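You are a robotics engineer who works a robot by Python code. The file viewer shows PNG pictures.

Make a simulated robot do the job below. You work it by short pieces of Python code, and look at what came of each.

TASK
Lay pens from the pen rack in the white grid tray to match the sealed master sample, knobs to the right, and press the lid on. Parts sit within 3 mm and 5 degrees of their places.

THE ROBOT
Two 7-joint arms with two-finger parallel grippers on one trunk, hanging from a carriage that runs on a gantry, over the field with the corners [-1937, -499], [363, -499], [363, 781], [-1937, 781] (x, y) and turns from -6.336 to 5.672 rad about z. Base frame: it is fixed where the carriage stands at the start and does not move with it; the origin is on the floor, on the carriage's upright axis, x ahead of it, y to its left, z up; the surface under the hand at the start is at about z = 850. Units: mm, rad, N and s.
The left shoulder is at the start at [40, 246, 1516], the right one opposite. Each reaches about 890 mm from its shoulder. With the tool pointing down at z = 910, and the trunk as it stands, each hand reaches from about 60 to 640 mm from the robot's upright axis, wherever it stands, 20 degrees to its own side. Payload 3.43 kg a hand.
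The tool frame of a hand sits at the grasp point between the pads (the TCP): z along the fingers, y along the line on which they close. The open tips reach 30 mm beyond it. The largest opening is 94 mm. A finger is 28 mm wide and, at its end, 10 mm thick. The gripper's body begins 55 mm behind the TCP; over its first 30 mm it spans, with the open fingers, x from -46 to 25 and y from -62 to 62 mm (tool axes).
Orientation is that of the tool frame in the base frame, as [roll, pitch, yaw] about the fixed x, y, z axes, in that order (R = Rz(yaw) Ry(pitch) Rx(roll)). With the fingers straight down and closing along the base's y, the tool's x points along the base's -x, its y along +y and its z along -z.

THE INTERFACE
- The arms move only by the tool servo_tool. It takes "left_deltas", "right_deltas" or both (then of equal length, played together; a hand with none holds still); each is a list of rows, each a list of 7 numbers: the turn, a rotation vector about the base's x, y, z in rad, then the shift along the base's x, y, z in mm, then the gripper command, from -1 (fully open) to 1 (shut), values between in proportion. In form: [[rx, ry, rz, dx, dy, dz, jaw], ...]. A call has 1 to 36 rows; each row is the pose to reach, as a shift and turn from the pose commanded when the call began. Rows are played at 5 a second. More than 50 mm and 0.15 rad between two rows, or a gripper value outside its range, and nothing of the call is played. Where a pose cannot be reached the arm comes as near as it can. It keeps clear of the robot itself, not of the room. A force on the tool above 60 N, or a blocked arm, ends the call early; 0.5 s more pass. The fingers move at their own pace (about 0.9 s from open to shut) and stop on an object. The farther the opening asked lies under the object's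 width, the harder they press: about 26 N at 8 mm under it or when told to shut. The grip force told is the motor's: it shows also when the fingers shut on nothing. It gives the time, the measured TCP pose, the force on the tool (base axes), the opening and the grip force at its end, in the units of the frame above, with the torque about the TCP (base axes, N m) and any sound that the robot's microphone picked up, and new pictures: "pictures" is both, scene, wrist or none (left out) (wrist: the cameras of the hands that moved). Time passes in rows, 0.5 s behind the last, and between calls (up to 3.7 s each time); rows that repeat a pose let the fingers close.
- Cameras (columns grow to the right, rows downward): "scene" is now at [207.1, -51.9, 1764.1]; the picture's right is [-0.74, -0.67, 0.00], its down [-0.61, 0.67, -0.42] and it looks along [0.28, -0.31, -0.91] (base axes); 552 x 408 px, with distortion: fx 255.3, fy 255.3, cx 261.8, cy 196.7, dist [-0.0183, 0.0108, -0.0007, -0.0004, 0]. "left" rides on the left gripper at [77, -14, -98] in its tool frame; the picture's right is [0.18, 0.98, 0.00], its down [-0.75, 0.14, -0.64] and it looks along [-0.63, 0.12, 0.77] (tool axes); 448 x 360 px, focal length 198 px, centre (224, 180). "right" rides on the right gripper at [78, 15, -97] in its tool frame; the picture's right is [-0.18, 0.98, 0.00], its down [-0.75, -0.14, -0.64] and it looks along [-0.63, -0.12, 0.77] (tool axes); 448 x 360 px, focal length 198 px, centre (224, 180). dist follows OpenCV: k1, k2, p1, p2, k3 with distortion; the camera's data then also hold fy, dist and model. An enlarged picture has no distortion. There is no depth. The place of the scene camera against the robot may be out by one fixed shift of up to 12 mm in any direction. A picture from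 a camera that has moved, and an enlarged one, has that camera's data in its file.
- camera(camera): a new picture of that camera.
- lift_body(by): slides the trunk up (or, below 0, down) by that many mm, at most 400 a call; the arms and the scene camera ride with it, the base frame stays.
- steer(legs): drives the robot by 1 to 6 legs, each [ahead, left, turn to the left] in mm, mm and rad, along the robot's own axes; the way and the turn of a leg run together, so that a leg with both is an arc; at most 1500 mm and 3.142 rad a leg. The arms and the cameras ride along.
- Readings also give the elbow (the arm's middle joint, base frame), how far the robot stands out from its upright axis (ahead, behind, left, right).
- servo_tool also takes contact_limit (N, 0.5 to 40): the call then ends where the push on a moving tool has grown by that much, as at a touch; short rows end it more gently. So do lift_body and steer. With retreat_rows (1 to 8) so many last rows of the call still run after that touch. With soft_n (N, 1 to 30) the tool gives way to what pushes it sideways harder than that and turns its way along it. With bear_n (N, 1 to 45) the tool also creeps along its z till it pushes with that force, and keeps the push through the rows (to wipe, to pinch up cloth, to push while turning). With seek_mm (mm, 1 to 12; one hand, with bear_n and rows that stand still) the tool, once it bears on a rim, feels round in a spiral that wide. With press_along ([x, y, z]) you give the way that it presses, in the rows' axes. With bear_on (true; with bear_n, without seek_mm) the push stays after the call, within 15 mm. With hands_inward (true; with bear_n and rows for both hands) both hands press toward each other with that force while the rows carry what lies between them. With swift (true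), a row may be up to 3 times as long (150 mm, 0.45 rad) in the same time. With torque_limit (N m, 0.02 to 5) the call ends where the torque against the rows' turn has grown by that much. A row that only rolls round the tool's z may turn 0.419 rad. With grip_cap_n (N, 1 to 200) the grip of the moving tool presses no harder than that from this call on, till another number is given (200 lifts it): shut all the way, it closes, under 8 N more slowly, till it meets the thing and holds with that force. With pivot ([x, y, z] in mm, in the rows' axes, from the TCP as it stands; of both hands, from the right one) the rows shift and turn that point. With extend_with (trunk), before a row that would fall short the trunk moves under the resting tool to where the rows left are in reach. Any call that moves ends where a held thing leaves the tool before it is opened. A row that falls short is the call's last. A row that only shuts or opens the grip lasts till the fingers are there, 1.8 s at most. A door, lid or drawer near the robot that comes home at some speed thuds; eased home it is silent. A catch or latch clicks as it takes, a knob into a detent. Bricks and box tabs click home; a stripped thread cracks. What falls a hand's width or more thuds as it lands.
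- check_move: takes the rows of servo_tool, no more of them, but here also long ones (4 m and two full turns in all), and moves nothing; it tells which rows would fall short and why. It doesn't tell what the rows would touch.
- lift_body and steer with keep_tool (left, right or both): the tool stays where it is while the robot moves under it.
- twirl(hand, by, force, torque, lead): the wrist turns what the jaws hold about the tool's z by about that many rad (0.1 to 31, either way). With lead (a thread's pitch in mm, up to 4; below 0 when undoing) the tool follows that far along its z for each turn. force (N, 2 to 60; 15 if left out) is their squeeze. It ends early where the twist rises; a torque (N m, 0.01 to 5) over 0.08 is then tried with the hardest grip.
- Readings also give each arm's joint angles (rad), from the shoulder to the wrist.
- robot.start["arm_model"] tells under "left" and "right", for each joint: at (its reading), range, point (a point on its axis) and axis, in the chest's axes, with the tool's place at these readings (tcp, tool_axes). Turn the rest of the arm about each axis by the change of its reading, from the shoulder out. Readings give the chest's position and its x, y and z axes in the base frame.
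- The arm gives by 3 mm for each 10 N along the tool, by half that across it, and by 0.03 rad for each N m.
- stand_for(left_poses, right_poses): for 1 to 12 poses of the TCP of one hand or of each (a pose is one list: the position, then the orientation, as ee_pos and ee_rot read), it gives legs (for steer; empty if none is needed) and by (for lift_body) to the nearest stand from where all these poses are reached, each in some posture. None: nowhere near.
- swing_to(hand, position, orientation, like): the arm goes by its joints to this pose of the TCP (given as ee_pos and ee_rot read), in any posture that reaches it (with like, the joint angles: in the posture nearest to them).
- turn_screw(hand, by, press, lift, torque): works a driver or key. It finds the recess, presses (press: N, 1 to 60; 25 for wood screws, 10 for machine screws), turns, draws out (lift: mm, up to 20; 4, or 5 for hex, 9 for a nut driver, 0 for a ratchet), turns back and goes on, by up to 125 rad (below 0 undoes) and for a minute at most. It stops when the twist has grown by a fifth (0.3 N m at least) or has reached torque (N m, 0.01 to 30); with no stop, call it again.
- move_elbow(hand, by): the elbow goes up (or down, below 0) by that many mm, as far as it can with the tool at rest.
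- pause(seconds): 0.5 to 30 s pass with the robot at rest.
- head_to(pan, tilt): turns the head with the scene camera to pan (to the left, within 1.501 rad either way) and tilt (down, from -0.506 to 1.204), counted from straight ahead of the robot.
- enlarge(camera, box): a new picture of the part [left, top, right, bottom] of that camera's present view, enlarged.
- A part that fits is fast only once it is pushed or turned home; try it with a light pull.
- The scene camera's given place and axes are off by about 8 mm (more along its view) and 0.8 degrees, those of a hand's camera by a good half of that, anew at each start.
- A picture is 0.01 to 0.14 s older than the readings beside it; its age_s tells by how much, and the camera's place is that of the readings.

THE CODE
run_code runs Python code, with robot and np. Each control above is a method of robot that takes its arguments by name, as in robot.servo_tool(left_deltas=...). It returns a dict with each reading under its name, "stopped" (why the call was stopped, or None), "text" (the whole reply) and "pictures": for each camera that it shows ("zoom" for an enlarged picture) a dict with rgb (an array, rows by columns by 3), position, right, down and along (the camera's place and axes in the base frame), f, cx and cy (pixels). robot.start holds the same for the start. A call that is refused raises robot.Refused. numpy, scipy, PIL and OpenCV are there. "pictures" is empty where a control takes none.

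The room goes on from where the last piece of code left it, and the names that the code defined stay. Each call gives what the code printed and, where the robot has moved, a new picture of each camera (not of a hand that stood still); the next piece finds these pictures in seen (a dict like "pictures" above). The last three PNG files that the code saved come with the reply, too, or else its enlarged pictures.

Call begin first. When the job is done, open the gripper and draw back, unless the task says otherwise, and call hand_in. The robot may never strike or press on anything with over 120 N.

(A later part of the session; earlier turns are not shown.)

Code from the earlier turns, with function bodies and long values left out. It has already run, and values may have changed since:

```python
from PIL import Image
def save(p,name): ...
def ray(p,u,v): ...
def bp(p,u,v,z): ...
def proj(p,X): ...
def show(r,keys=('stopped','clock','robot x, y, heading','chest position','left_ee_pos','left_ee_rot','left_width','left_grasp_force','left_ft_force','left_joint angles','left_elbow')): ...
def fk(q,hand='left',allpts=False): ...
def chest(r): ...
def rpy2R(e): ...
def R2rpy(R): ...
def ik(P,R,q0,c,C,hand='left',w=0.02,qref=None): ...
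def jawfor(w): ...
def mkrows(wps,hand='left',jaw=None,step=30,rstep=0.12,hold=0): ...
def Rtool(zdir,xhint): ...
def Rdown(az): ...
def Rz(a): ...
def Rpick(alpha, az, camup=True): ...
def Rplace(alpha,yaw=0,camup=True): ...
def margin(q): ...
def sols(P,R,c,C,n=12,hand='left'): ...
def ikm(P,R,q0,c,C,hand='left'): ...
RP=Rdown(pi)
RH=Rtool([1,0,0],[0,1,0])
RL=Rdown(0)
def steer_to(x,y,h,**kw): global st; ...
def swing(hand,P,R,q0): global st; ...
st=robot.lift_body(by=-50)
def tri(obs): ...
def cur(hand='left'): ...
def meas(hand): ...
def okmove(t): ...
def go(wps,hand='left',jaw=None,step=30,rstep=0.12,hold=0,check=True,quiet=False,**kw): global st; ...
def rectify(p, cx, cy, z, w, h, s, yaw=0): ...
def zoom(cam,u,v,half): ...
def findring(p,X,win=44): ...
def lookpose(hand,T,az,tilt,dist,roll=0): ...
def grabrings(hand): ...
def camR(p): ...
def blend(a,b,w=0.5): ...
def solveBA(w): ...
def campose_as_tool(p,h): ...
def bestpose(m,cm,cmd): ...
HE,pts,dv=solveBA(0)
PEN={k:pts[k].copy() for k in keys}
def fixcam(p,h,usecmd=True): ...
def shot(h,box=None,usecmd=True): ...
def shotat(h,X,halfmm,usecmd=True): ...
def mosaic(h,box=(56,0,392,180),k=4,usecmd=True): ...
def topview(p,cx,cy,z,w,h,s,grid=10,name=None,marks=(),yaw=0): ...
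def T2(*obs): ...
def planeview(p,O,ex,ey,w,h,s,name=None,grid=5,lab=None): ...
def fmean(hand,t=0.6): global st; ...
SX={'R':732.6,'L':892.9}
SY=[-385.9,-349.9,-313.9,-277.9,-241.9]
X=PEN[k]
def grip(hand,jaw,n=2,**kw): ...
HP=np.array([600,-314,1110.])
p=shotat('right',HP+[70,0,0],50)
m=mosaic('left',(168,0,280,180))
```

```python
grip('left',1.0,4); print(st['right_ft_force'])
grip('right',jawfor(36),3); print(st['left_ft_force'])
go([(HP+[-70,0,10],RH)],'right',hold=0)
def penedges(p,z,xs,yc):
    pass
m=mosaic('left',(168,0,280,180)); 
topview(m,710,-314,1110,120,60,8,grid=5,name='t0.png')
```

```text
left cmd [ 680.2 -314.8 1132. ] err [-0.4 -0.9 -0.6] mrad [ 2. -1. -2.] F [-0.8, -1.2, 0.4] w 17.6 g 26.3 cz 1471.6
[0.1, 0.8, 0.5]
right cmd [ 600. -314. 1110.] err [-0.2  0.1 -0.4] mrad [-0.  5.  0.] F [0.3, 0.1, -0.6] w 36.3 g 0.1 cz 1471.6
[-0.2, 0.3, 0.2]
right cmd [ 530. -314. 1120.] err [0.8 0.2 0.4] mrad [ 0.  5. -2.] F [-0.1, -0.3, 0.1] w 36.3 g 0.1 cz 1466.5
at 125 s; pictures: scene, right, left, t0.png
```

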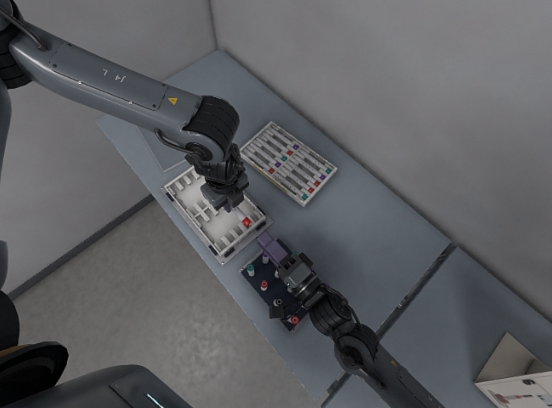

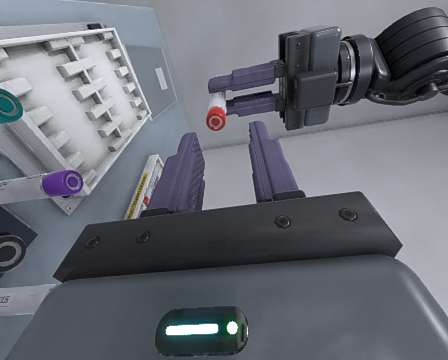

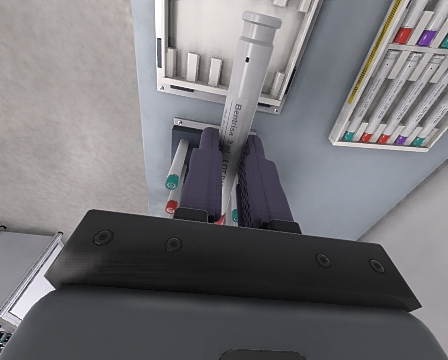

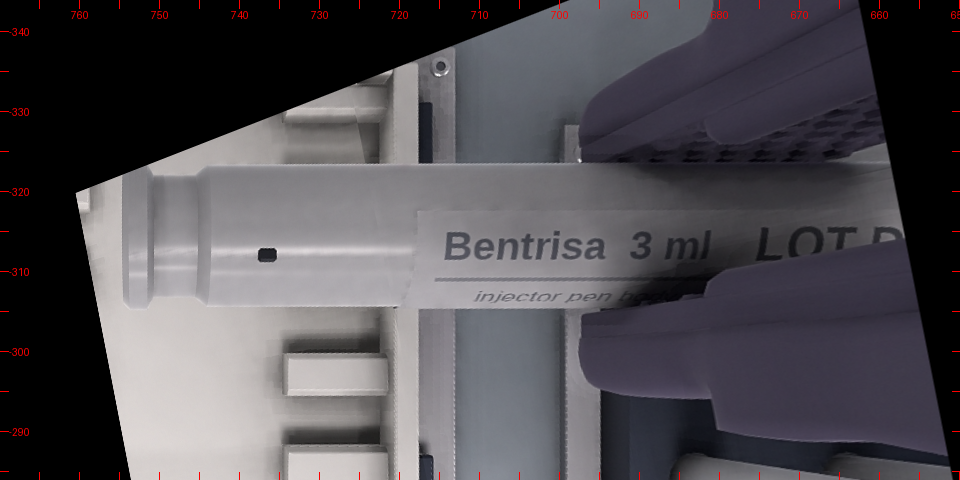

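```python
go([([440,-316,1150],RP)],'right')
sx,sy=SX['R'],SY[2]
go([([sx,sy,1080],RL),([sx,sy,960],RL),([sx,sy,916],RL)],'left',hold=2)
m=mosaic('left',(168,0,280,180)); 
topview(m,sx+50,sy,885,80,60,10,grid=5,name='t0.png')
sc=robot.camera(camera='scene')['pictures']['scene']; u,v=proj(sc,[sx-60,sy,890])[0]
z=zoom('scene',u,v,34); Image.fromarray(z['rgb']).resize((1104,822),Image.LANCZOS).save('a.png')
```

```text
right cmd [ 440. -316. 1150.] err [1.8 0.2 1.3] mrad [-1.  3.  3.] F [0.0, 0.1, -0.2] w 36.3 g 0.0 cz 1466.9
left cmd [ 732.6 -313.9  916. ] err [-0.5 -0.1  0.9] mrad [ 2. -1. -4.] F [-0.3, 0.4, 0.2] w 17.6 g 26.1 cz 1465.7
at 132 s; pictures: scene, right, left, t0.png, a.png
```

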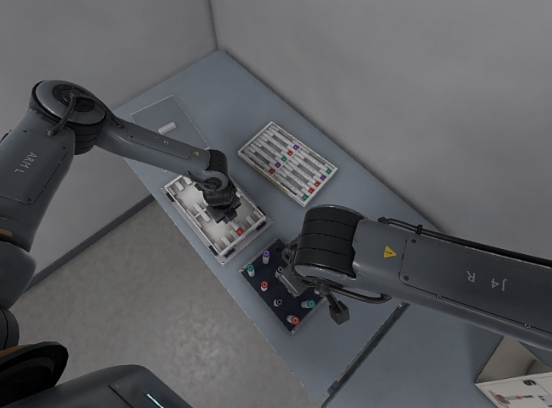

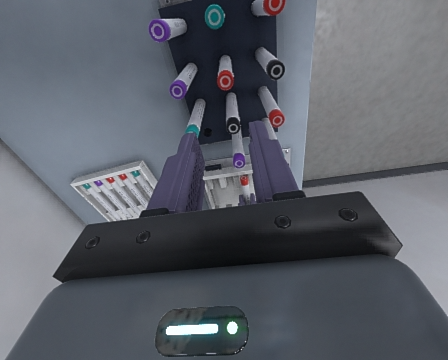

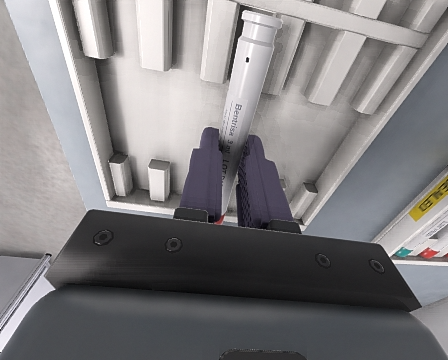

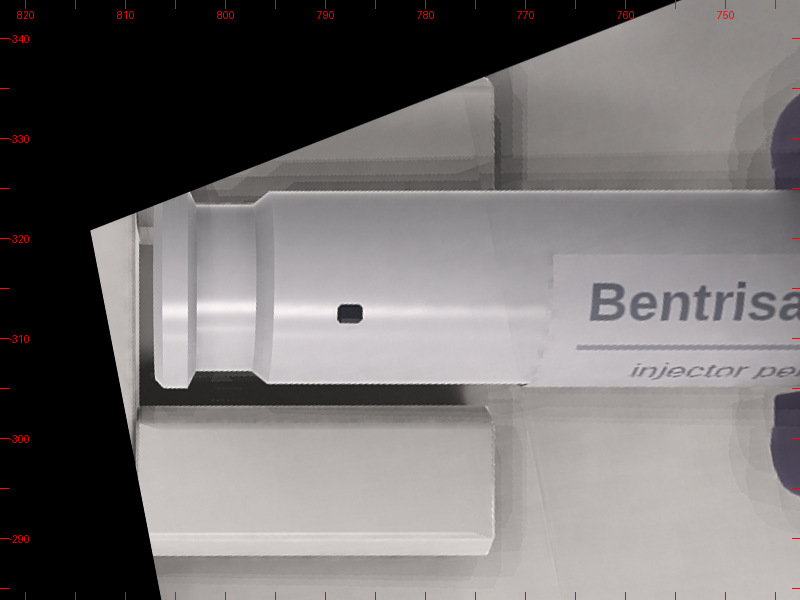

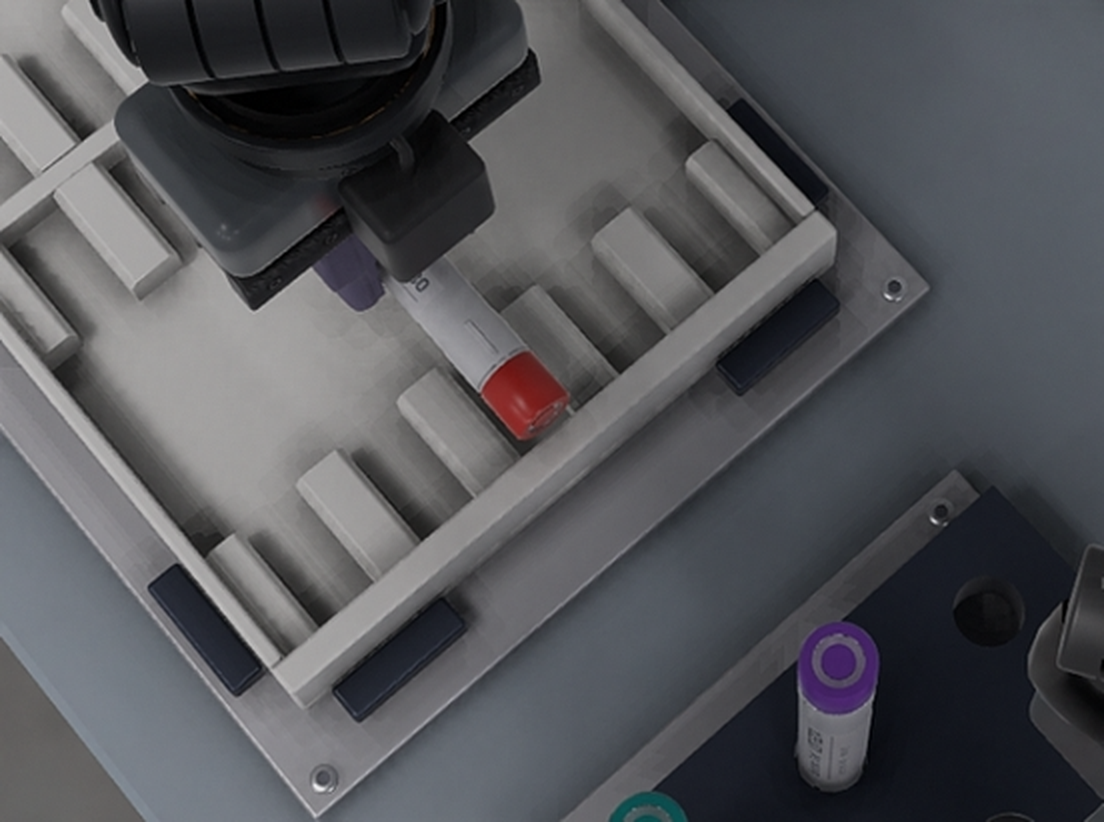

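```python
r=go([([sx,sy,906],RL)],'left',hold=2,step=3,contact_limit=3)
if not r['stopped']: r=go([([sx,sy,896],RL)],'left',hold=2,step=2,contact_limit=3)
if not r['stopped']:
    for zz in [895,894,893]:
        r=go([([sx,sy,zz],RL)],'left',hold=3,check=False)
        if r['left_ft_force'][2]>2: break
m=mosaic('left',(168,0,280,180)); 
topview(m,sx+50,sy,874,80,60,10,grid=5,name='t0.png')
z=zoom('scene',u,v,34); Image.fromarray(z['rgb']).resize((1104,822),Image.LANCZOS).save('a.png')
```

```text
left cmd [ 732.6 -313.9  906. ] err [0.1 0.4 0.3] mrad [ 2.  1. -2.] F [-0.3, -0.1, -1.3] w 17.6 g 26.1 cz 1465.7
left cmd [ 732.6 -313.9  896. ] err [-0.8  0.4 -0.4] mrad [ 2. -1. -2.] F [0.2, -0.3, -0.2] w 17.6 g 26.1 cz 1465.7
left cmd [ 732.6 -313.9  895. ] err [0.  0.2 1. ] mrad [ 2. -1. -2.] F [-0.7, 0.0, 0.2] w 17.6 g 26.0 cz 1465.7
left cmd [ 732.6 -313.9  894. ] err [-0.9 -1.   0.1] mrad [ 2. -1. -2.] F [-0.4, 0.1, 0.1] w 17.6 g 26.0 cz 1465.6
left cmd [ 732.6 -313.9  893. ] err [-0.1 -0.8  0.6] mrad [ 3. -5. -4.] F [-1.5, -0.3, 2.1] w 17.6 g 26.2 cz 1465.7
at 137 s; pictures: scene, left, t0.png, a.png
```

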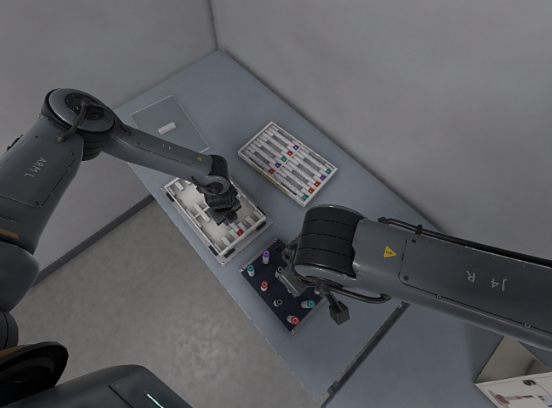

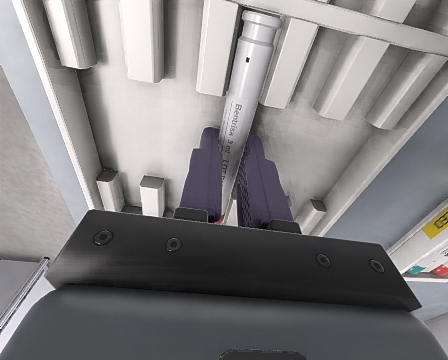

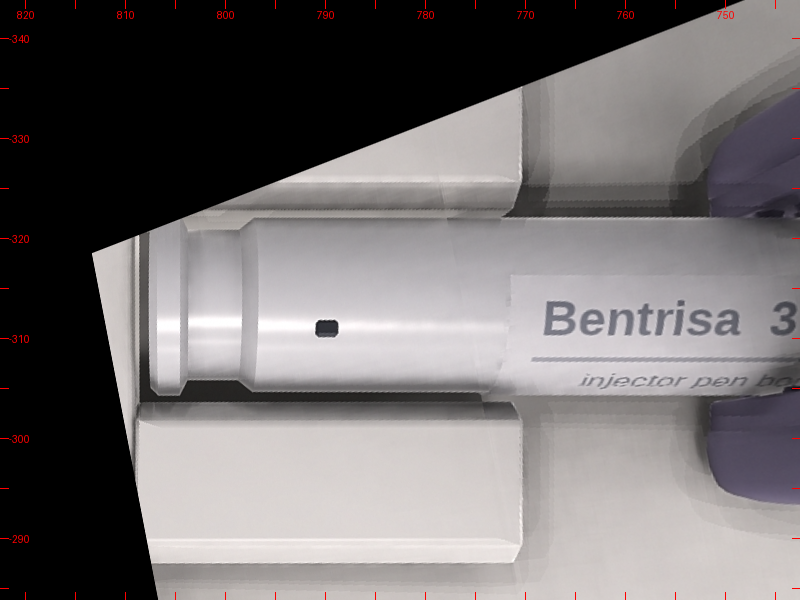

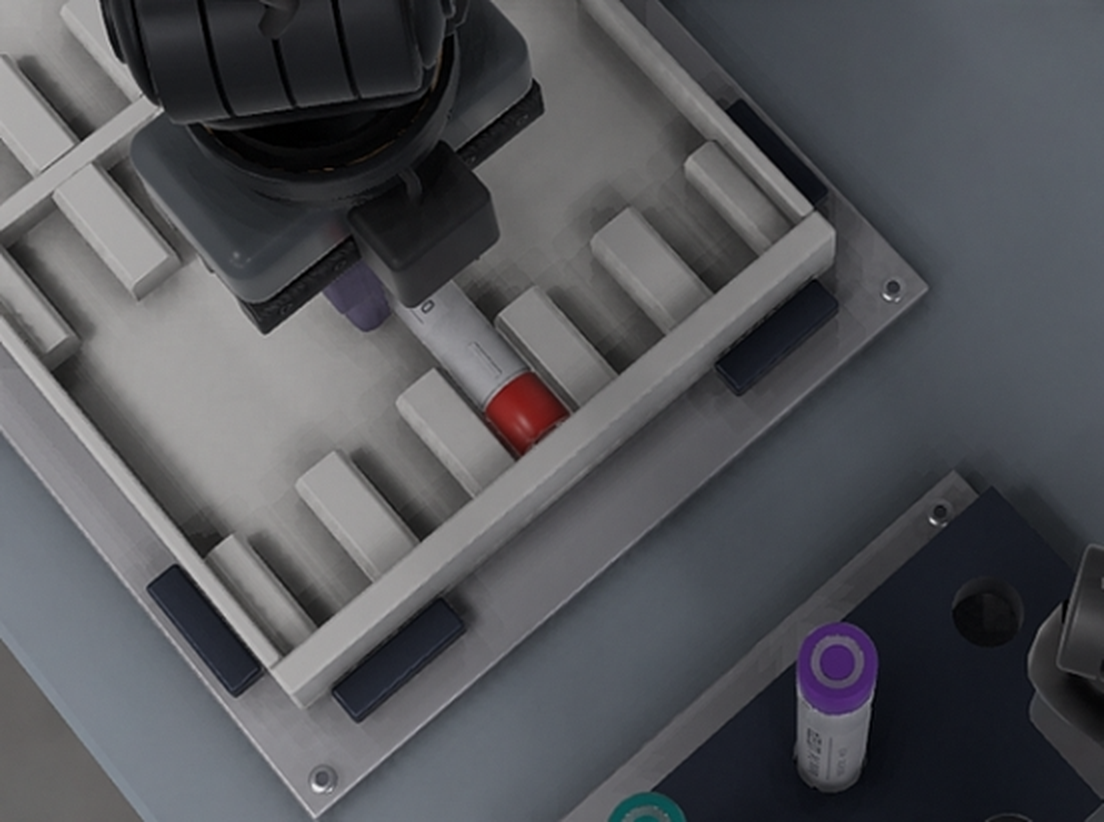

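```python
go([([sx,sy,893.7],RL)],'left',hold=0,check=False)
grip('left',jawfor(22.3),4)
go([([sx,sy,925],RL)],'left',step=10,hold=0,contact_limit=4)
go([([sx,sy,960],RL)],'left',jaw=jawfor(40))
P,R=lookpose('left',[sx,sy,872],0,0.38,230); go([(P,R)],'left',hold=2)
m=mosaic('left',(168,0,280,180)); 
topview(m,sx,sy,874,180,70,6,grid=5,name='t0.png')
```

```text
left cmd [ 732.6 -313.9  893.7] err [-2.   0.1 -0.5] mrad [ 3. -3. -2.] F [0.1, -0.9, 1.0] w 17.6 g 25.7 cz 1465.6
left cmd [ 732.6 -313.9  893.7] err [-1.9  0.1 -0.4] mrad [ 3. -3. -4.] F [0.0, 0.0, -0.5] w 22.6 g 0.0 cz 1465.7
left cmd [ 732.6 -313.9  925. ] err [-0.6 -0.5  0. ] mrad [ 3. -3. -2.] F [0.7, -0.5, -0.1] w 22.6 g 0.1 cz 1465.7
left cmd [ 732.6 -313.9  960. ] err [1.5 0.1 0. ] mrad [ 3. -3. -2.] F [0.1, 0.3, -1.2] w 40.3 g 0.1 cz 1465.6
left cmd [ 697.44 -327.9   982.43] err [-1.14 -0.4  -0.53] mrad [ 4.  3. -2.] F [0.1, 0.0, 0.4] w 40.3 g 0.0 cz 1464.9
at 143 s; pictures: scene, left, t0.png
```

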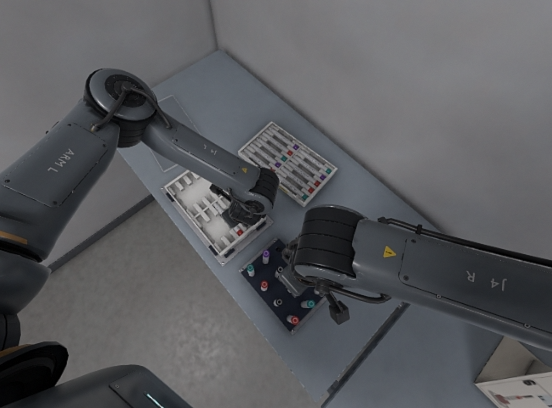

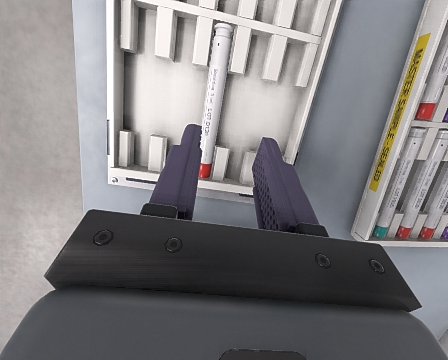

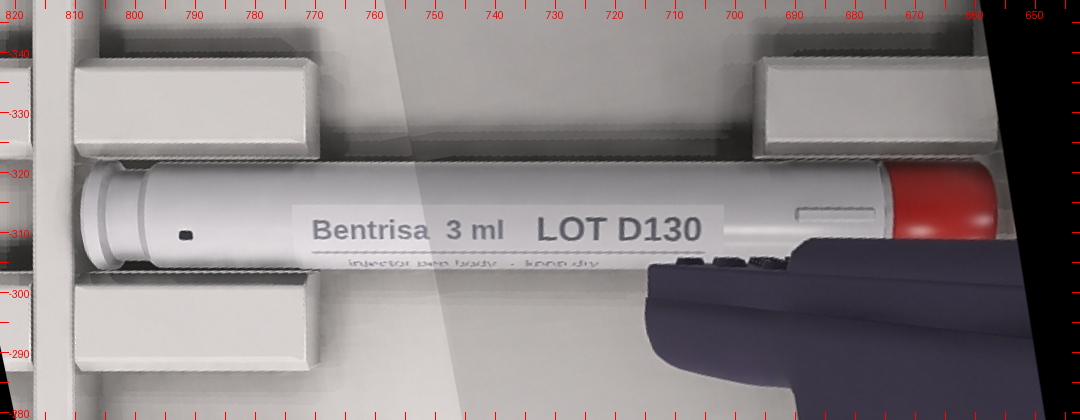

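```python
def need(r):
    if r['stopped']: raise RuntimeError('stopped: '+str(r['stopped']))
    if 'sound' in r['text'].lower() or 'thud' in r['text'].lower(): print('SOUND',r['text'])
    return r
REC={}
def fetch(k):
    X=PEN[k]; q=dict(quiet=True)
    Pl,Rl=cur('left')
    need(go([([790,-314,1185],RL)],'left',jaw=jawfor(40),**q))
    need(go([([X[0],X[1],1100],RP),([X[0],X[1],1060],RP)],'right',jaw=jawfor(36),hold=2,**q))
    p=shotat('right',X,30); P,sc=findring(p,X); print('ring',P-X,round(float(sc),2)); assert sc>0.7 and np.linalg.norm(P-X)<2
    need(go([([X[0],X[1],1011],RP)],'right',hold=2,step=15,contact_limit=5,**q))
    r=need(grip('right',1.0,4)); assert 16<r['right_width']<19
    need(go([([X[0],X[1],1061],RP)],'right',step=10,contact_limit=10,**q))
    need(go([([X[0],X[1],1180],RP)],'right',**q))
    r=need(go([(HP,RH)],'right',hold=2)); assert 16<r['right_width']<19
    need(go([([680.1,-314.6,1185],RL)],'left',hold=2,**q))
    m=mosaic('left',(168,0,280,180)); REC[k]=[topview(m,695,-314,1110,150,44,6,grid=5)]
def take(k,dx=0,dy=0):
    q=dict(quiet=True)
    need(go([([680.1+dx,-314.6+dy,1132],RL)],'left',hold=2,step=15,contact_limit=5,**q))
    r=need(grip('left',1.0,4)); assert 16<r['left_width']<19
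    need(grip('right',jawfor(36),3,quiet=True))
    need(go([(HP+[-70,0,10],RH),([440,-316,1150],RP)],'right',**q))
    assert 16<st['left_width']<19
def lay(k,col,row,dx=0,dy=0):
    q=dict(quiet=True); sx,sy=SX[col]+dx,SY[row]+dy
    need(go([([sx,sy,1000],RL),([sx,sy,935],RL),([sx,sy,918],RL)],'left',hold=2,**q))
    need(go([([sx,sy,896],RL)],'left',hold=2,step=3,contact_limit=3.5))
    for zz in [894.5,893.7]:
        r=need(go([([sx,sy,zz],RL)],'left',hold=3,check=False))
        if r['left_ft_force'][2]>2: break
    REC[k].append(topview(shot('left',[168,0,300,106]),sx+50,sy,874,80,44,6,grid=5))
    release(sx,sy,row)
def release(sx,sy,row):
    q=dict(quiet=True)
    need(grip('left',jawfor(21.3 if row in(0,4) else 22.3),4))
    need(go([([sx,sy,925],RL)],'left',step=10,contact_limit=4,**q))
    need(go([([sx,sy,1000],RL)],'left',hold=1,**q))
def sheet(ks,name='sheet.png'):
    rows=[REC[k] for k in ks]; W=max(sum(i.width for i in r_) for r_ in rows); H=sum(max(i.height for i in r_) for r_ in rows)
    S=Image.new('RGB',(W,H)); y=0
    for r_ in rows:
        x=0
        for i in r_: S.paste(i,(x,y)); x+=i.width
        y+=max(i.height for i in r_)
    S.save(name)
k=(0,0); fetch(k); sheet([k])
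```

```text
ring [0.21 0.34 0.  ] 0.94
right cmd [ 539.69 -256.12 1011.  ] err [0.41 0.92 0.8 ] mrad [2. 1. 2.] F [0.1, 0.1, 0.2] w 17.3 g 25.4 cz 1461.1
right cmd [ 600. -314. 1110.] err [-0.1 -0.7  0.4] mrad [ 1.  4. -2.] F [0.1, -0.4, -0.3] w 17.3 g 25.6 cz 1461.6
at 161 s; pictures: scene, right, left, sheet.png
```

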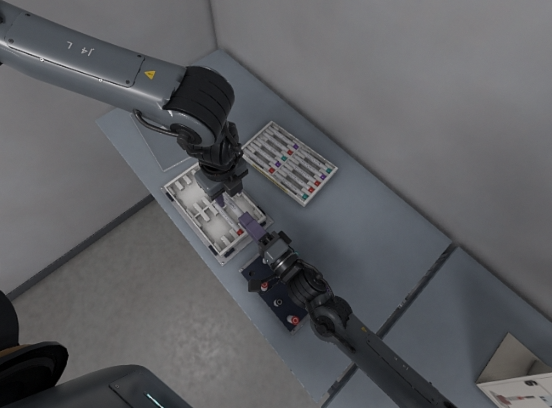

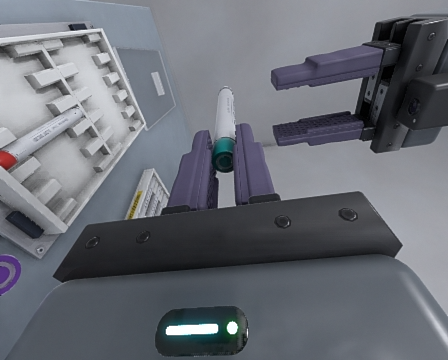

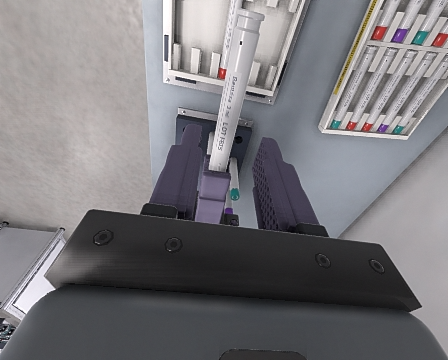

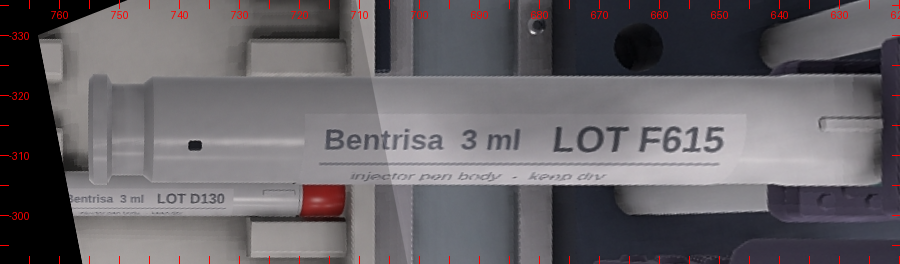

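```python
take(k,dx=0.3); lay(k,'L',2); sheet([k])
```

```text
left cmd [ 680.4 -314.6 1132. ] err [-0.7 -0.3 -0.6] mrad [ 2. -1. -1.] F [0.2, 0.6, 0.8] w 17.7 g 26.4 cz 1458.7
left cmd [ 892.9 -313.9  896. ] err [-1.1 -0.3 -1.3] mrad [ 2. -1. -1.] F [0.1, 0.0, 0.3] w 17.7 g 26.5 cz 1462.6
left cmd [ 892.9 -313.9  894.5] err [ 0.5  0.9 -0.1] mrad [ 2. -1. -1.] F [-0.8, 0.4, 0.6] w 17.7 g 25.7 cz 1462.6
left cmd [ 892.9 -313.9  893.7] err [ 0.1 -0.8  0.2] mrad [ 0. -4.  0.] F [-0.6, 0.2, 1.5] w 17.7 g 26.5 cz 1462.6
left cmd [ 892.9 -313.9  893.7] err [ 0.1 -0.8  0.2] mrad [ 0. -4.  0.] F [0.9, -0.2, -0.6] w 22.4 g 0.1 cz 1462.6
at 183 s; pictures: scene, right, left, sheet.png
```

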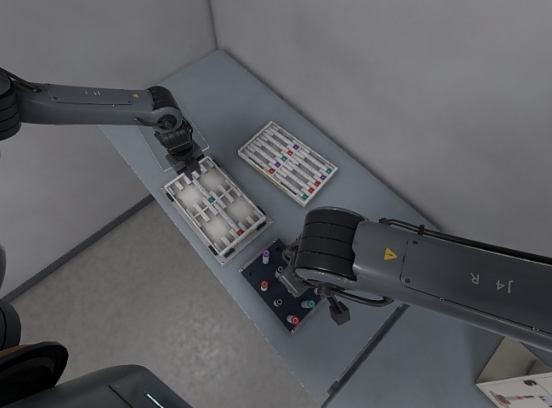

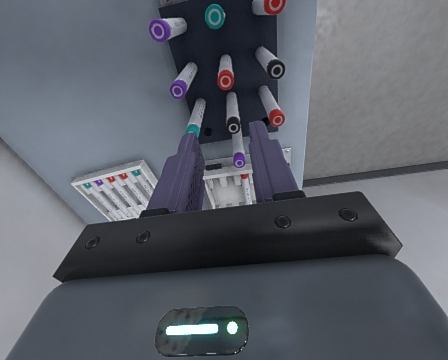

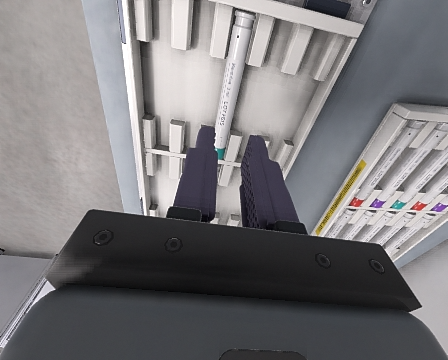

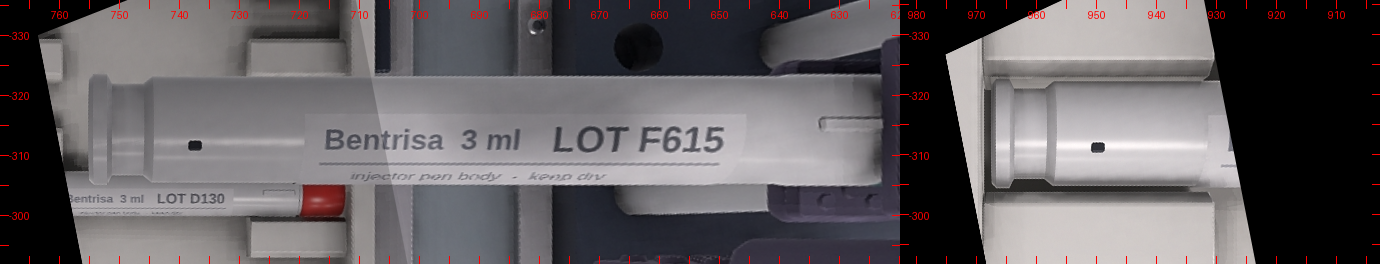

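```python
k=(0,1); fetch(k); take(k,dx=0.3); lay(k,'L',0,dx=-0.3,dy=0.2); sheet([k])
```

```text
ring [-0.22  0.75  0.  ] 0.88
right cmd [ 539.82 -313.9  1011.  ] err [-0.12  0.3  -0.5 ] mrad [-1. -2. -1.] F [-0.1, 0.2, 0.4] w 17.3 g 25.7 cz 1462.7
right cmd [ 600. -314. 1110.] err [-1.1 -0.9 -0.1] mrad [-4. -1.  1.] F [-0.4, 0.1, -1.0] w 17.3 g 26.1 cz 1461.3
left cmd [ 680.4 -314.6 1132. ] err [ 0.1  0.  -0.5] mrad [-2. -3. -3.] F [0.5, -1.2, 0.7] w 17.1 g 26.0 cz 1458.5
left cmd [ 892.6 -385.7  896. ] err [ 0.2 -0.1 -0.8] mrad [ 0. -3.  1.] F [0.2, -0.1, 0.9] w 17.1 g 25.6 cz 1460.0
left cmd [ 892.6 -385.7  894.5] err [0.  0.7 0.1] mrad [0. 0. 1.] F [0.5, 0.0, 1.1] w 17.1 g 26.1 cz 1460.0
left cmd [ 892.6 -385.7  893.7] err [0.  0.6 0.9] mrad [0. 0. 1.] F [0.1, 0.2, 2.9] w 17.1 g 25.8 cz 1460.0
left cmd [ 892.6 -385.7  893.7] err [-1.3  0.2 -0.5] mrad [ 0. -2.  0.] F [0.5, 0.3, -0.2] w 21.5 g 0.0 cz 1460.0
at 223 s; pictures: scene, left, sheet.png
```

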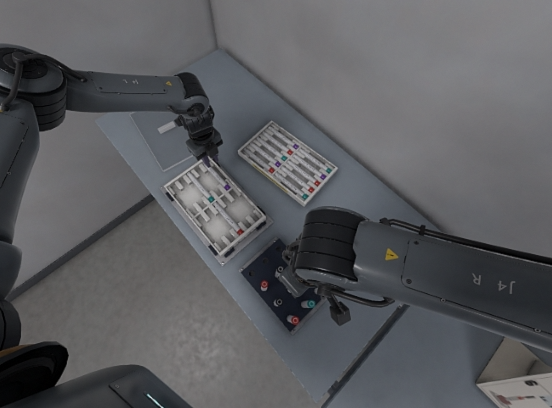

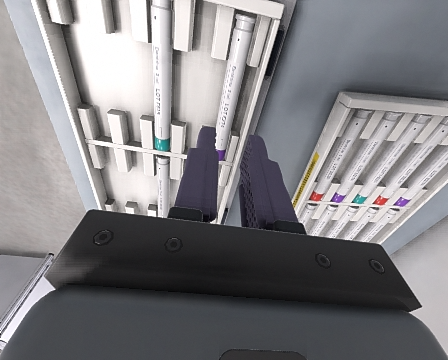

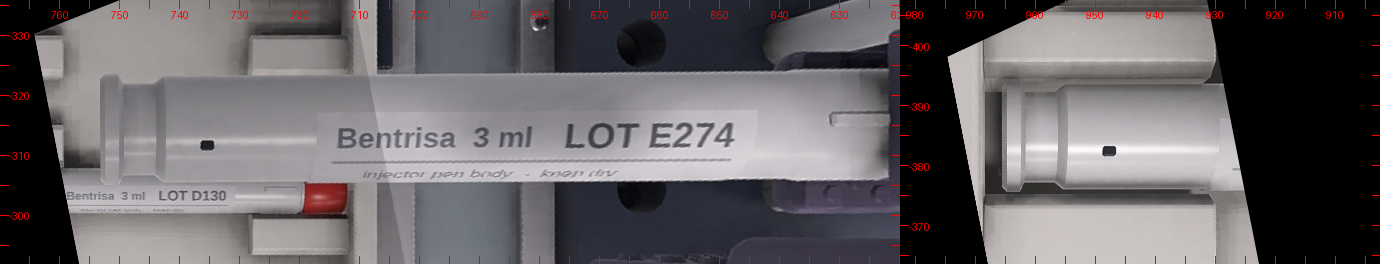

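```python
def tipx():
    p=robot.enlarge(camera='left',box=[205,0,305,80])['pictures']['zoom']
    q=dict(p); t,Rc=HE['left']; q.update(position=t,right=Rc[:,0],down=Rc[:,1],along=Rc[:,2])
    im=np.array(planeview(q,[56,2,22],[1,0,0],[0,1,0],14,9,10,grid=0)).mean(2)
    mk=im<0.35*np.median(im); ys,xs=np.nonzero(mk)
    assert 150<len(xs)<700,len(xs)
    return 56+(xs.mean()-69.5)/10+18.1, 2+(ys.mean()-44.5)/10
def cycle(k,col,row):
    fetch(k); take(k); t,ty=tipx(); print('tip',round(t,2),'dot y',round(ty,2)); assert abs(t-74)<3.5
    lay(k,col,row,dx=74.0-t,dy=[0.1,0,0,0,-0.4][row])
k=(1,0); cycle(k,'L',1); sheet([k])
```

```text
ring [-0.23  0.63  0.  ] 0.91
right cmd [ 481.94 -256.2  1011.  ] err [ 0.36 -0.1   0.3 ] mrad [-2. -4.  4.] F [0.1, 0.1, 0.0] w 17.4 g 25.4 cz 1462.2
right cmd [ 600. -314. 1110.] err [-1.   0.3 -0.8] mrad [-1.  0.  0.] F [0.6, 1.3, -0.3] w 17.4 g 25.8 cz 1460.6
left cmd [ 680.1 -314.6 1132. ] err [-1.   0.4  0.8] mrad [-1. -1. -1.] F [0.5, 0.9, -0.4] w 17.3 g 25.7 cz 1457.5
Traceback (most recent call last):
  File "code39", line 12, in <module>
    k=(1,0); cycle(k,'L',1); sheet([k])
             ~~~~~^^^^^^^^^
  File "code39", line 10, in cycle
    fetch(k); take(k); t,ty=tipx(); print('tip',round(t,2),'dot y',round(ty,2)); assert abs(t-74)<3.5
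                            ~~~~^^
  File "code39", line 7, in tipx
    assert 150<len(xs)<700,len(xs)
           ^^^^^^^^^^^^^^^
AssertionError: 76
at 251 s; pictures: scene, left, 556_zoom.png, 557_zoom.png, 564_zoom.png
```

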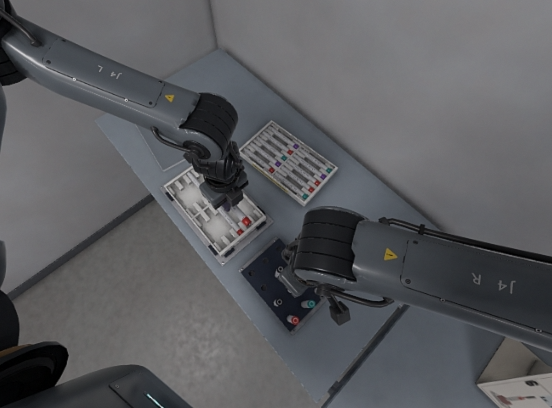

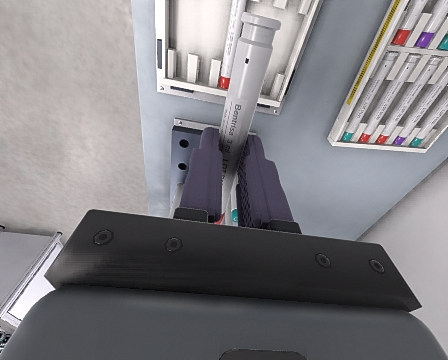

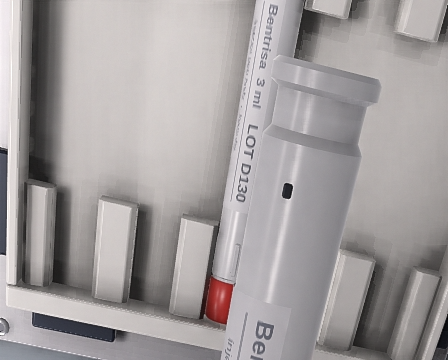

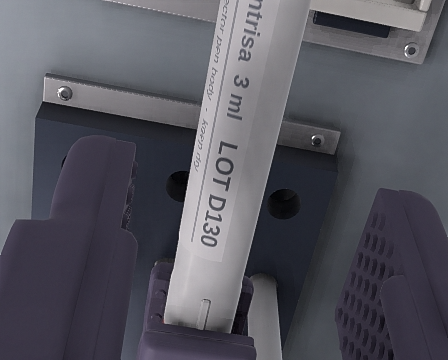

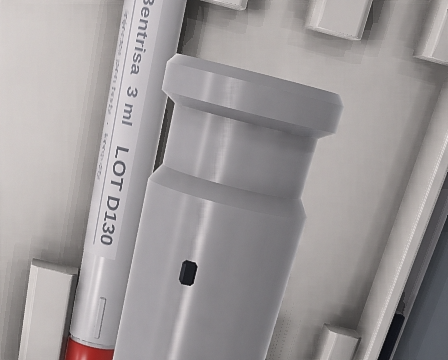

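```python
def tipx():
    p=robot.enlarge(camera='left',box=[205,0,305,80])['pictures']['zoom']
    q=dict(p); t,Rc=HE['left']; q.update(position=t,right=Rc[:,0],down=Rc[:,1],along=Rc[:,2])
    im=np.array(planeview(q,[56,-2,22],[1,0,0],[0,1,0],14,9,10,grid=0)).mean(2)
    mk=im<0.5*np.median(im); ys,xs=np.nonzero(mk)
    assert 150<len(xs)<700,len(xs)
    return 56+(xs.mean()-69.5)/10+18.1, -2+(ys.mean()-44.5)/10
t,ty=tipx(); print(t,ty); assert abs(t-74)<3
lay(k,'L',1,dx=74.0-t); sheet([k])
```

```text
74.30000000000001 -2.954696132596685
left cmd [ 892.6 -349.9  896. ] err [-0.9  0.2 -0.1] mrad [ 2. -1. -1.] F [0.1, 1.6, 0.0] w 17.3 g 26.2 cz 1457.4
left cmd [ 892.6 -349.9  894.5] err [ 0.1 -0.3  0.7] mrad [ 2. -1. -1.] F [0.3, -0.6, 0.1] w 17.3 g 25.9 cz 1457.4
left cmd [ 892.6 -349.9  893.7] err [ 0.2 -0.4  1.4] mrad [ 1. -3.  0.] F [-0.8, 0.5, 3.1] w 17.3 g 26.3 cz 1457.4
left cmd [ 892.6 -349.9  893.7] err [-0.3  0.1 -0.4] mrad [ 1. -3.  0.] F [-0.2, -1.0, 0.8] w 22.4 g 0.1 cz 1457.4
at 263 s; pictures: scene, left, sheet.png
```

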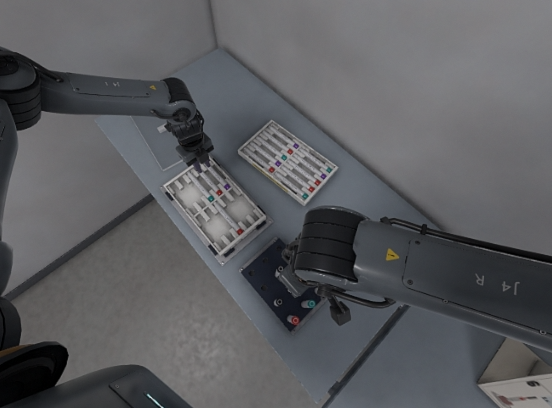

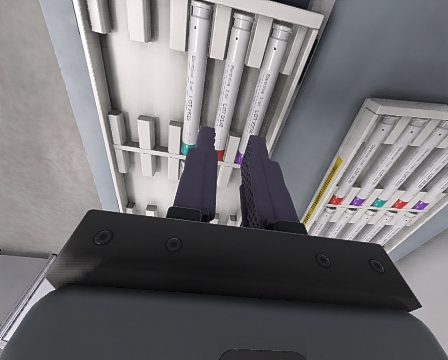

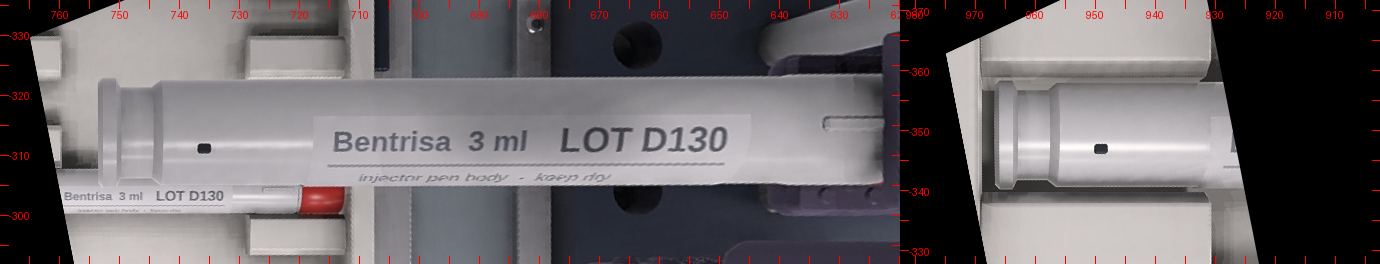

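```python
cycle((2,2),'L',3); cycle((2,1),'L',4); sheet([(2,2),(2,1)])
```

```text
ring [-0.53  0.72  0.  ] 0.9
right cmd [ 424.37 -371.78 1011.  ] err [-0.27  0.08 -2.5 ] mrad [-4. -3.  2.] F [0.1, 0.2, 0.1] w 17.6 g 26.3 cz 1457.3
right cmd [ 600. -314. 1110.] err [ 1.2  0.3 -1.4] mrad [-0. -4. -1.] F [0.0, -0.4, -0.2] w 17.6 g 25.6 cz 1456.5
left cmd [ 680.1 -314.6 1132. ] err [-0.1  0.1 -1.3] mrad [-1. -1.  1.] F [-0.1, 1.1, -0.5] w 17.6 g 26.1 cz 1457.6
tip 72.87 dot y -2.64
left cmd [ 894.03 -277.9   896.  ] err [-0.73 -1.2  -0.7 ] mrad [-1. -1. -0.] F [-0.3, 0.3, -0.1] w 17.6 g 25.6 cz 1455.5
left cmd [ 894.03 -277.9   894.5 ] err [-0.03 -0.8   1.1 ] mrad [-1. -1. -0.] F [0.7, 0.3, 0.6] w 17.6 g 26.6 cz 1455.5
left cmd [ 894.03 -277.9   893.7 ] err [-0.13 -1.1   0.7 ] mrad [-1.  1.  0.] F [-0.3, -0.5, 0.7] w 17.6 g 26.3 cz 1455.5
left cmd [ 894.03 -277.9   893.7 ] err [-0.03 -1.3  -1.  ] mrad [-1.  1.  0.] F [0.2, 0.0, 0.1] w 22.4 g 0.1 cz 1455.5
ring [0.9  0.07 0.  ] 0.91
right cmd [ 424.3  -314.02 1011.  ] err [ 0.4  -1.68 -0.8 ] mrad [ 4. -2.  2.] F [0.3, -0.2, 0.1] w 17.5 g 26.4 cz 1456.7
right cmd [ 600. -314. 1110.] err [ 1.8  0.1 -1.1] mrad [2. 1. 3.] F [-0.7, -0.3, 0.9] w 17.5 g 26.4 cz 1456.6
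left cmd [ 680.1 -314.6 1132. ] err [-0.9  1.1 -1.3] mrad [ 1. -0. -0.] F [0.3, 2.4, 0.2] w 17.5 g 26.3 cz 1458.5
tip 75.69 dot y -2.8
left cmd [ 891.21 -242.3   896.  ] err [-1.21 -0.2  -0.7 ] mrad [ 1. -1. -1.] F [0.0, 0.2, 0.5] w 17.5 g 25.7 cz 1455.3
left cmd [ 891.21 -242.3   894.5 ] err [-0.61 -0.4   0.4 ] mrad [-1. -2. -0.] F [0.3, 0.2, 2.1] w 17.5 g 26.0 cz 1455.3
left cmd [ 891.21 -242.3   894.5 ] err [-0.61 -0.4   0.4 ] mrad [-1. -2. -0.] F [0.4, 0.5, 0.4] w 21.5 g 0.0 cz 1455.3
at 340 s; pictures: scene, left, sheet.png
```

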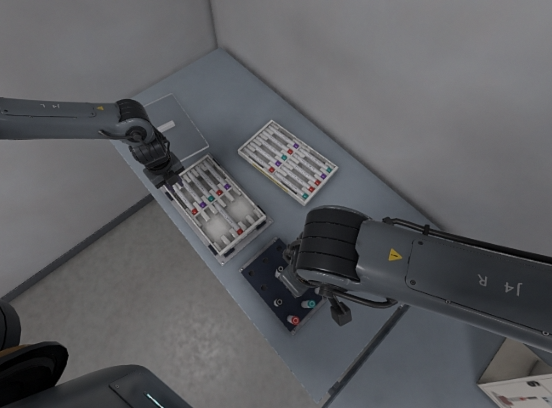

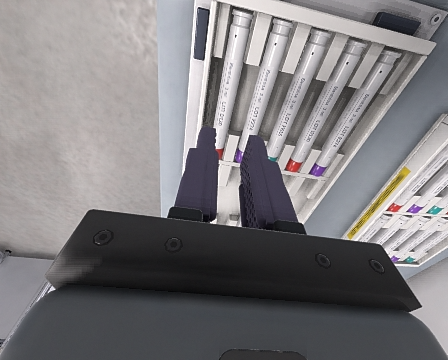

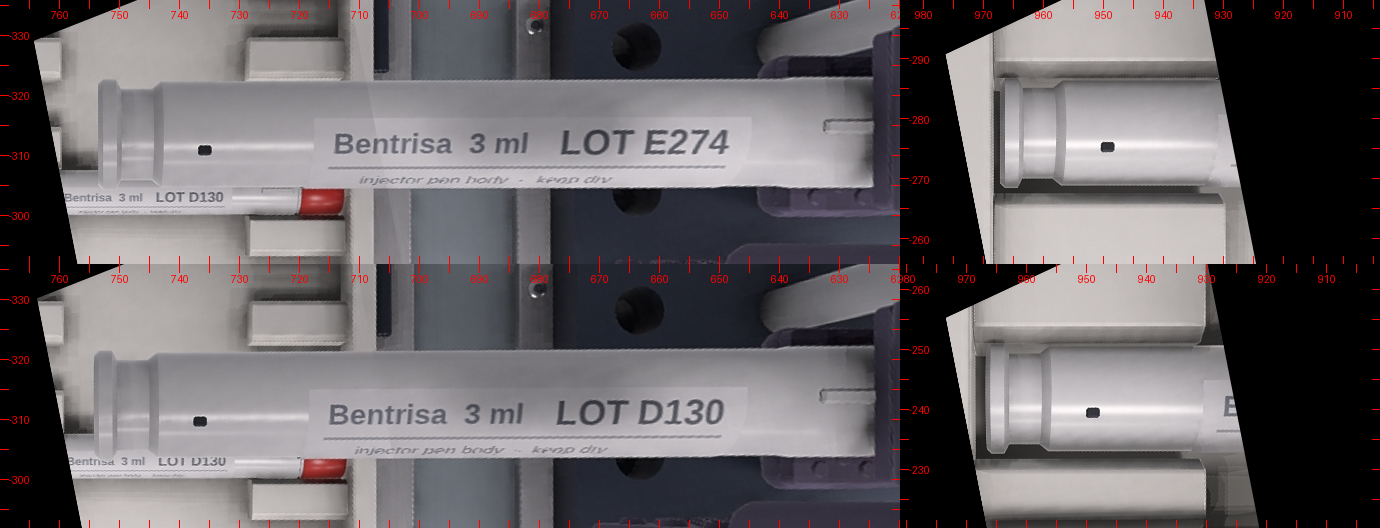

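```python
cycle((1,2),'R',0); cycle((3,2),'R',1); sheet([(1,2),(3,2)])
```

```text
ring [0.46 0.88 0.  ] 0.93
right cmd [ 482.08 -371.69 1011.  ] err [-1.48  0.09  0.  ] mrad [ 4. -5. -3.] F [0.2, -0.1, 0.9] w 17.6 g 26.2 cz 1463.3
right cmd [ 600. -314. 1110.] err [ 1.1 -1.6 -0.4] mrad [-6.  0. -1.] F [0.3, -0.4, 0.1] w 17.6 g 25.8 cz 1463.5
left cmd [ 680.1 -314.6 1132. ] err [ 0.  -0.7  0.6] mrad [-3. -0.  1.] F [-0.1, -0.6, 0.0] w 17.5 g 25.8 cz 1463.5
tip 74.01 dot y -2.96
left cmd [ 732.59 -385.8   896.  ] err [-0.19 -0.1  -0.7 ] mrad [-3. -0.  1.] F [0.5, 0.4, 0.3] w 17.5 g 26.2 cz 1462.3
left cmd [ 732.59 -385.8   894.5 ] err [-0.99 -0.7   0.6 ] mrad [-3. -0.  1.] F [-0.3, -0.7, 0.4] w 17.5 g 25.7 cz 1462.3
left cmd [ 732.59 -385.8   893.7 ] err [-0.99 -0.9   1.  ] mrad [-3. -2.  1.] F [1.0, 0.4, 1.3] w 17.5 g 25.7 cz 1462.3
left cmd [ 732.59 -385.8   893.7 ] err [-0.89  0.3  -0.1 ] mrad [-3. -2.  1.] F [0.2, 0.6, -0.2] w 21.4 g 0.1 cz 1462.3
ring [ 0.46 -0.57  0.  ] 0.89
right cmd [ 366.68 -371.86 1011.  ] err [-0.58  0.56 -0.1 ] mrad [ 2.  2. -4.] F [-1.0, -0.3, -0.3] w 17.5 g 26.1 cz 1467.4
right cmd [ 600. -314. 1110.] err [-0.9 -0.1  1. ] mrad [-1. -3.  1.] F [-0.7, 0.4, -0.1] w 17.3 g 26.4 cz 1468.1
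left cmd [ 680.1 -314.6 1132. ] err [-1.2  0.8 -0.1] mrad [-4. -3.  1.] F [0.9, -2.4, -1.0] w 17.4 g 25.8 cz 1466.2
tip 74.15 dot y -2.75
left cmd [ 732.45 -349.9   896.  ] err [ 0.95  1.1  -0.7 ] mrad [-1. -5. -0.] F [-0.3, 0.2, -0.4] w 17.4 g 26.0 cz 1467.9
left cmd [ 732.45 -349.9   894.5 ] err [ 0.65 -0.5   0.1 ] mrad [-1. -5. -0.] F [-1.1, 0.0, -0.4] w 17.4 g 26.0 cz 1467.9
left cmd [ 732.45 -349.9   893.7 ] err [ 0.85 -0.8   0.7 ] mrad [-1. -5.  1.] F [-0.6, -0.5, 2.8] w 17.4 g 26.1 cz 1467.9
left cmd [ 732.45 -349.9   893.7 ] err [ 0.75  0.1  -1.  ] mrad [ 5.  1. -0.] F [0.1, -0.7, -0.2] w 22.4 g 0.2 cz 1467.9
at 416 s; pictures: scene, left, sheet.png
```

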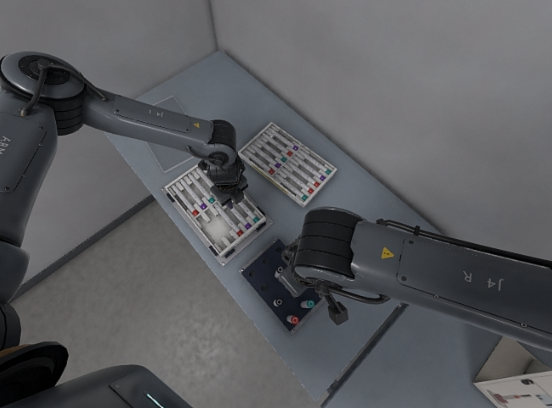

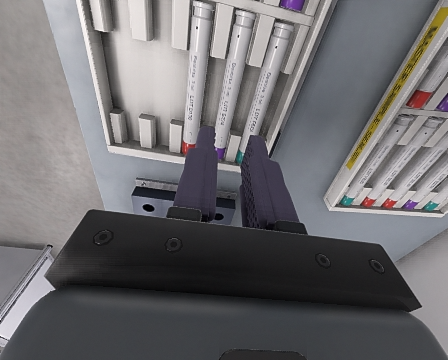

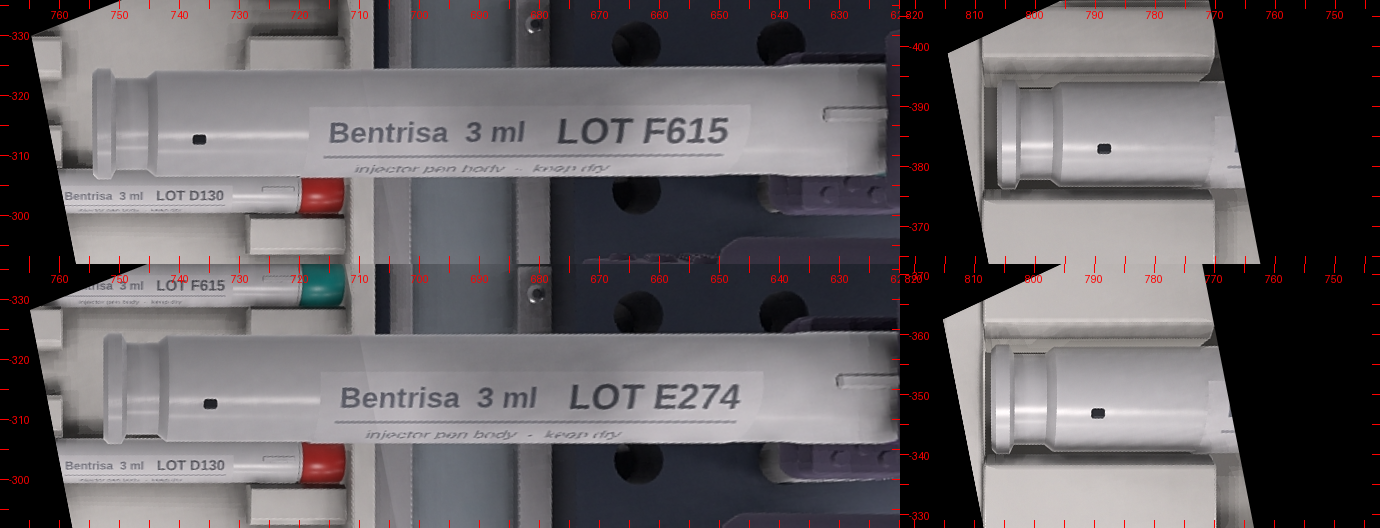

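```python
cycle((3,0),'R',3); cycle((3,1),'R',4); sheet([(3,0),(3,1)])
```

```text
ring [-0.15 -0.34  0.  ] 0.93
right cmd [ 366.41 -256.29 1011.  ] err [-0.01 -0.51 -0.3 ] mrad [ 2. -2. -4.] F [-0.6, -0.6, 0.0] w 17.5 g 26.4 cz 1466.1
right cmd [ 600. -314. 1110.] err [-0.1 -1.6 -1.4] mrad [ 1.  6. -4.] F [-0.1, 0.3, -0.7] w 17.4 g 25.7 cz 1468.1
left cmd [ 680.1 -314.6 1132. ] err [ 0.  -0.8 -0.7] mrad [ 2.  1. -1.] F [0.7, -0.1, 0.0] w 17.3 g 26.0 cz 1466.9
tip 74.52 dot y -2.75
left cmd [ 732.08 -277.9   896.  ] err [0.12 0.   0.7 ] mrad [ 1. -0. -0.] F [0.8, -0.5, 0.9] w 17.3 g 26.2 cz 1470.3
left cmd [ 732.08 -277.9   894.5 ] err [-0.98 -0.2   0.3 ] mrad [ 3. -0. -1.] F [-0.3, 0.9, 0.5] w 17.3 g 25.6 cz 1470.3
left cmd [ 732.08 -277.9   893.7 ] err [-1.08 -0.4   1.2 ] mrad [ 3. -0. -1.] F [0.0, 0.6, 0.1] w 17.3 g 26.1 cz 1470.3
left cmd [ 732.08 -277.9   893.7 ] err [-1.08 -0.4   1.1 ] mrad [ 3. -0. -1.] F [-0.5, -0.5, 0.3] w 22.4 g 0.1 cz 1470.3
ring [-0.34  0.15  0.  ] 0.94
right cmd [ 366.52 -314.11 1011.  ] err [ 0.28 -1.89 -1.4 ] mrad [ 3.  1. -1.] F [-0.3, 0.4, 0.3] w 17.6 g 25.8 cz 1471.4
right cmd [ 600. -314. 1110.] err [-0.3  1.2  0.4] mrad [ 0.  0. -4.] F [0.4, -0.2, -0.9] w 17.5 g 25.8 cz 1469.7
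left cmd [ 680.1 -314.6 1132. ] err [-0.2  0.4 -1.1] mrad [ 5. -0. -6.] F [-1.3, 2.1, 0.0] w 17.6 g 26.1 cz 1467.8
tip 73.5 dot y -2.46
left cmd [ 733.1 -242.3  896. ] err [ 0.6 -2.   0.5] mrad [ 3. -0. -4.] F [1.2, 0.2, 0.8] w 17.6 g 26.4 cz 1469.1
left cmd [ 733.1 -242.3  894.5] err [-0.   0.7 -0.1] mrad [ 3. -0. -4.] F [0.5, 0.7, 0.0] w 17.6 g 26.6 cz 1469.1
left cmd [ 733.1 -242.3  893.7] err [-0.1  0.7  0.7] mrad [ 3. -0. -4.] F [0.0, 0.1, -0.2] w 17.6 g 26.7 cz 1469.1
left cmd [ 733.1 -242.3  893.7] err [-0.   0.9  0.7] mrad [ 3. -0. -4.] F [-0.5, 0.4, -0.7] w 21.3 g 0.1 cz 1469.1
at 492 s; pictures: scene, left, sheet.png
```

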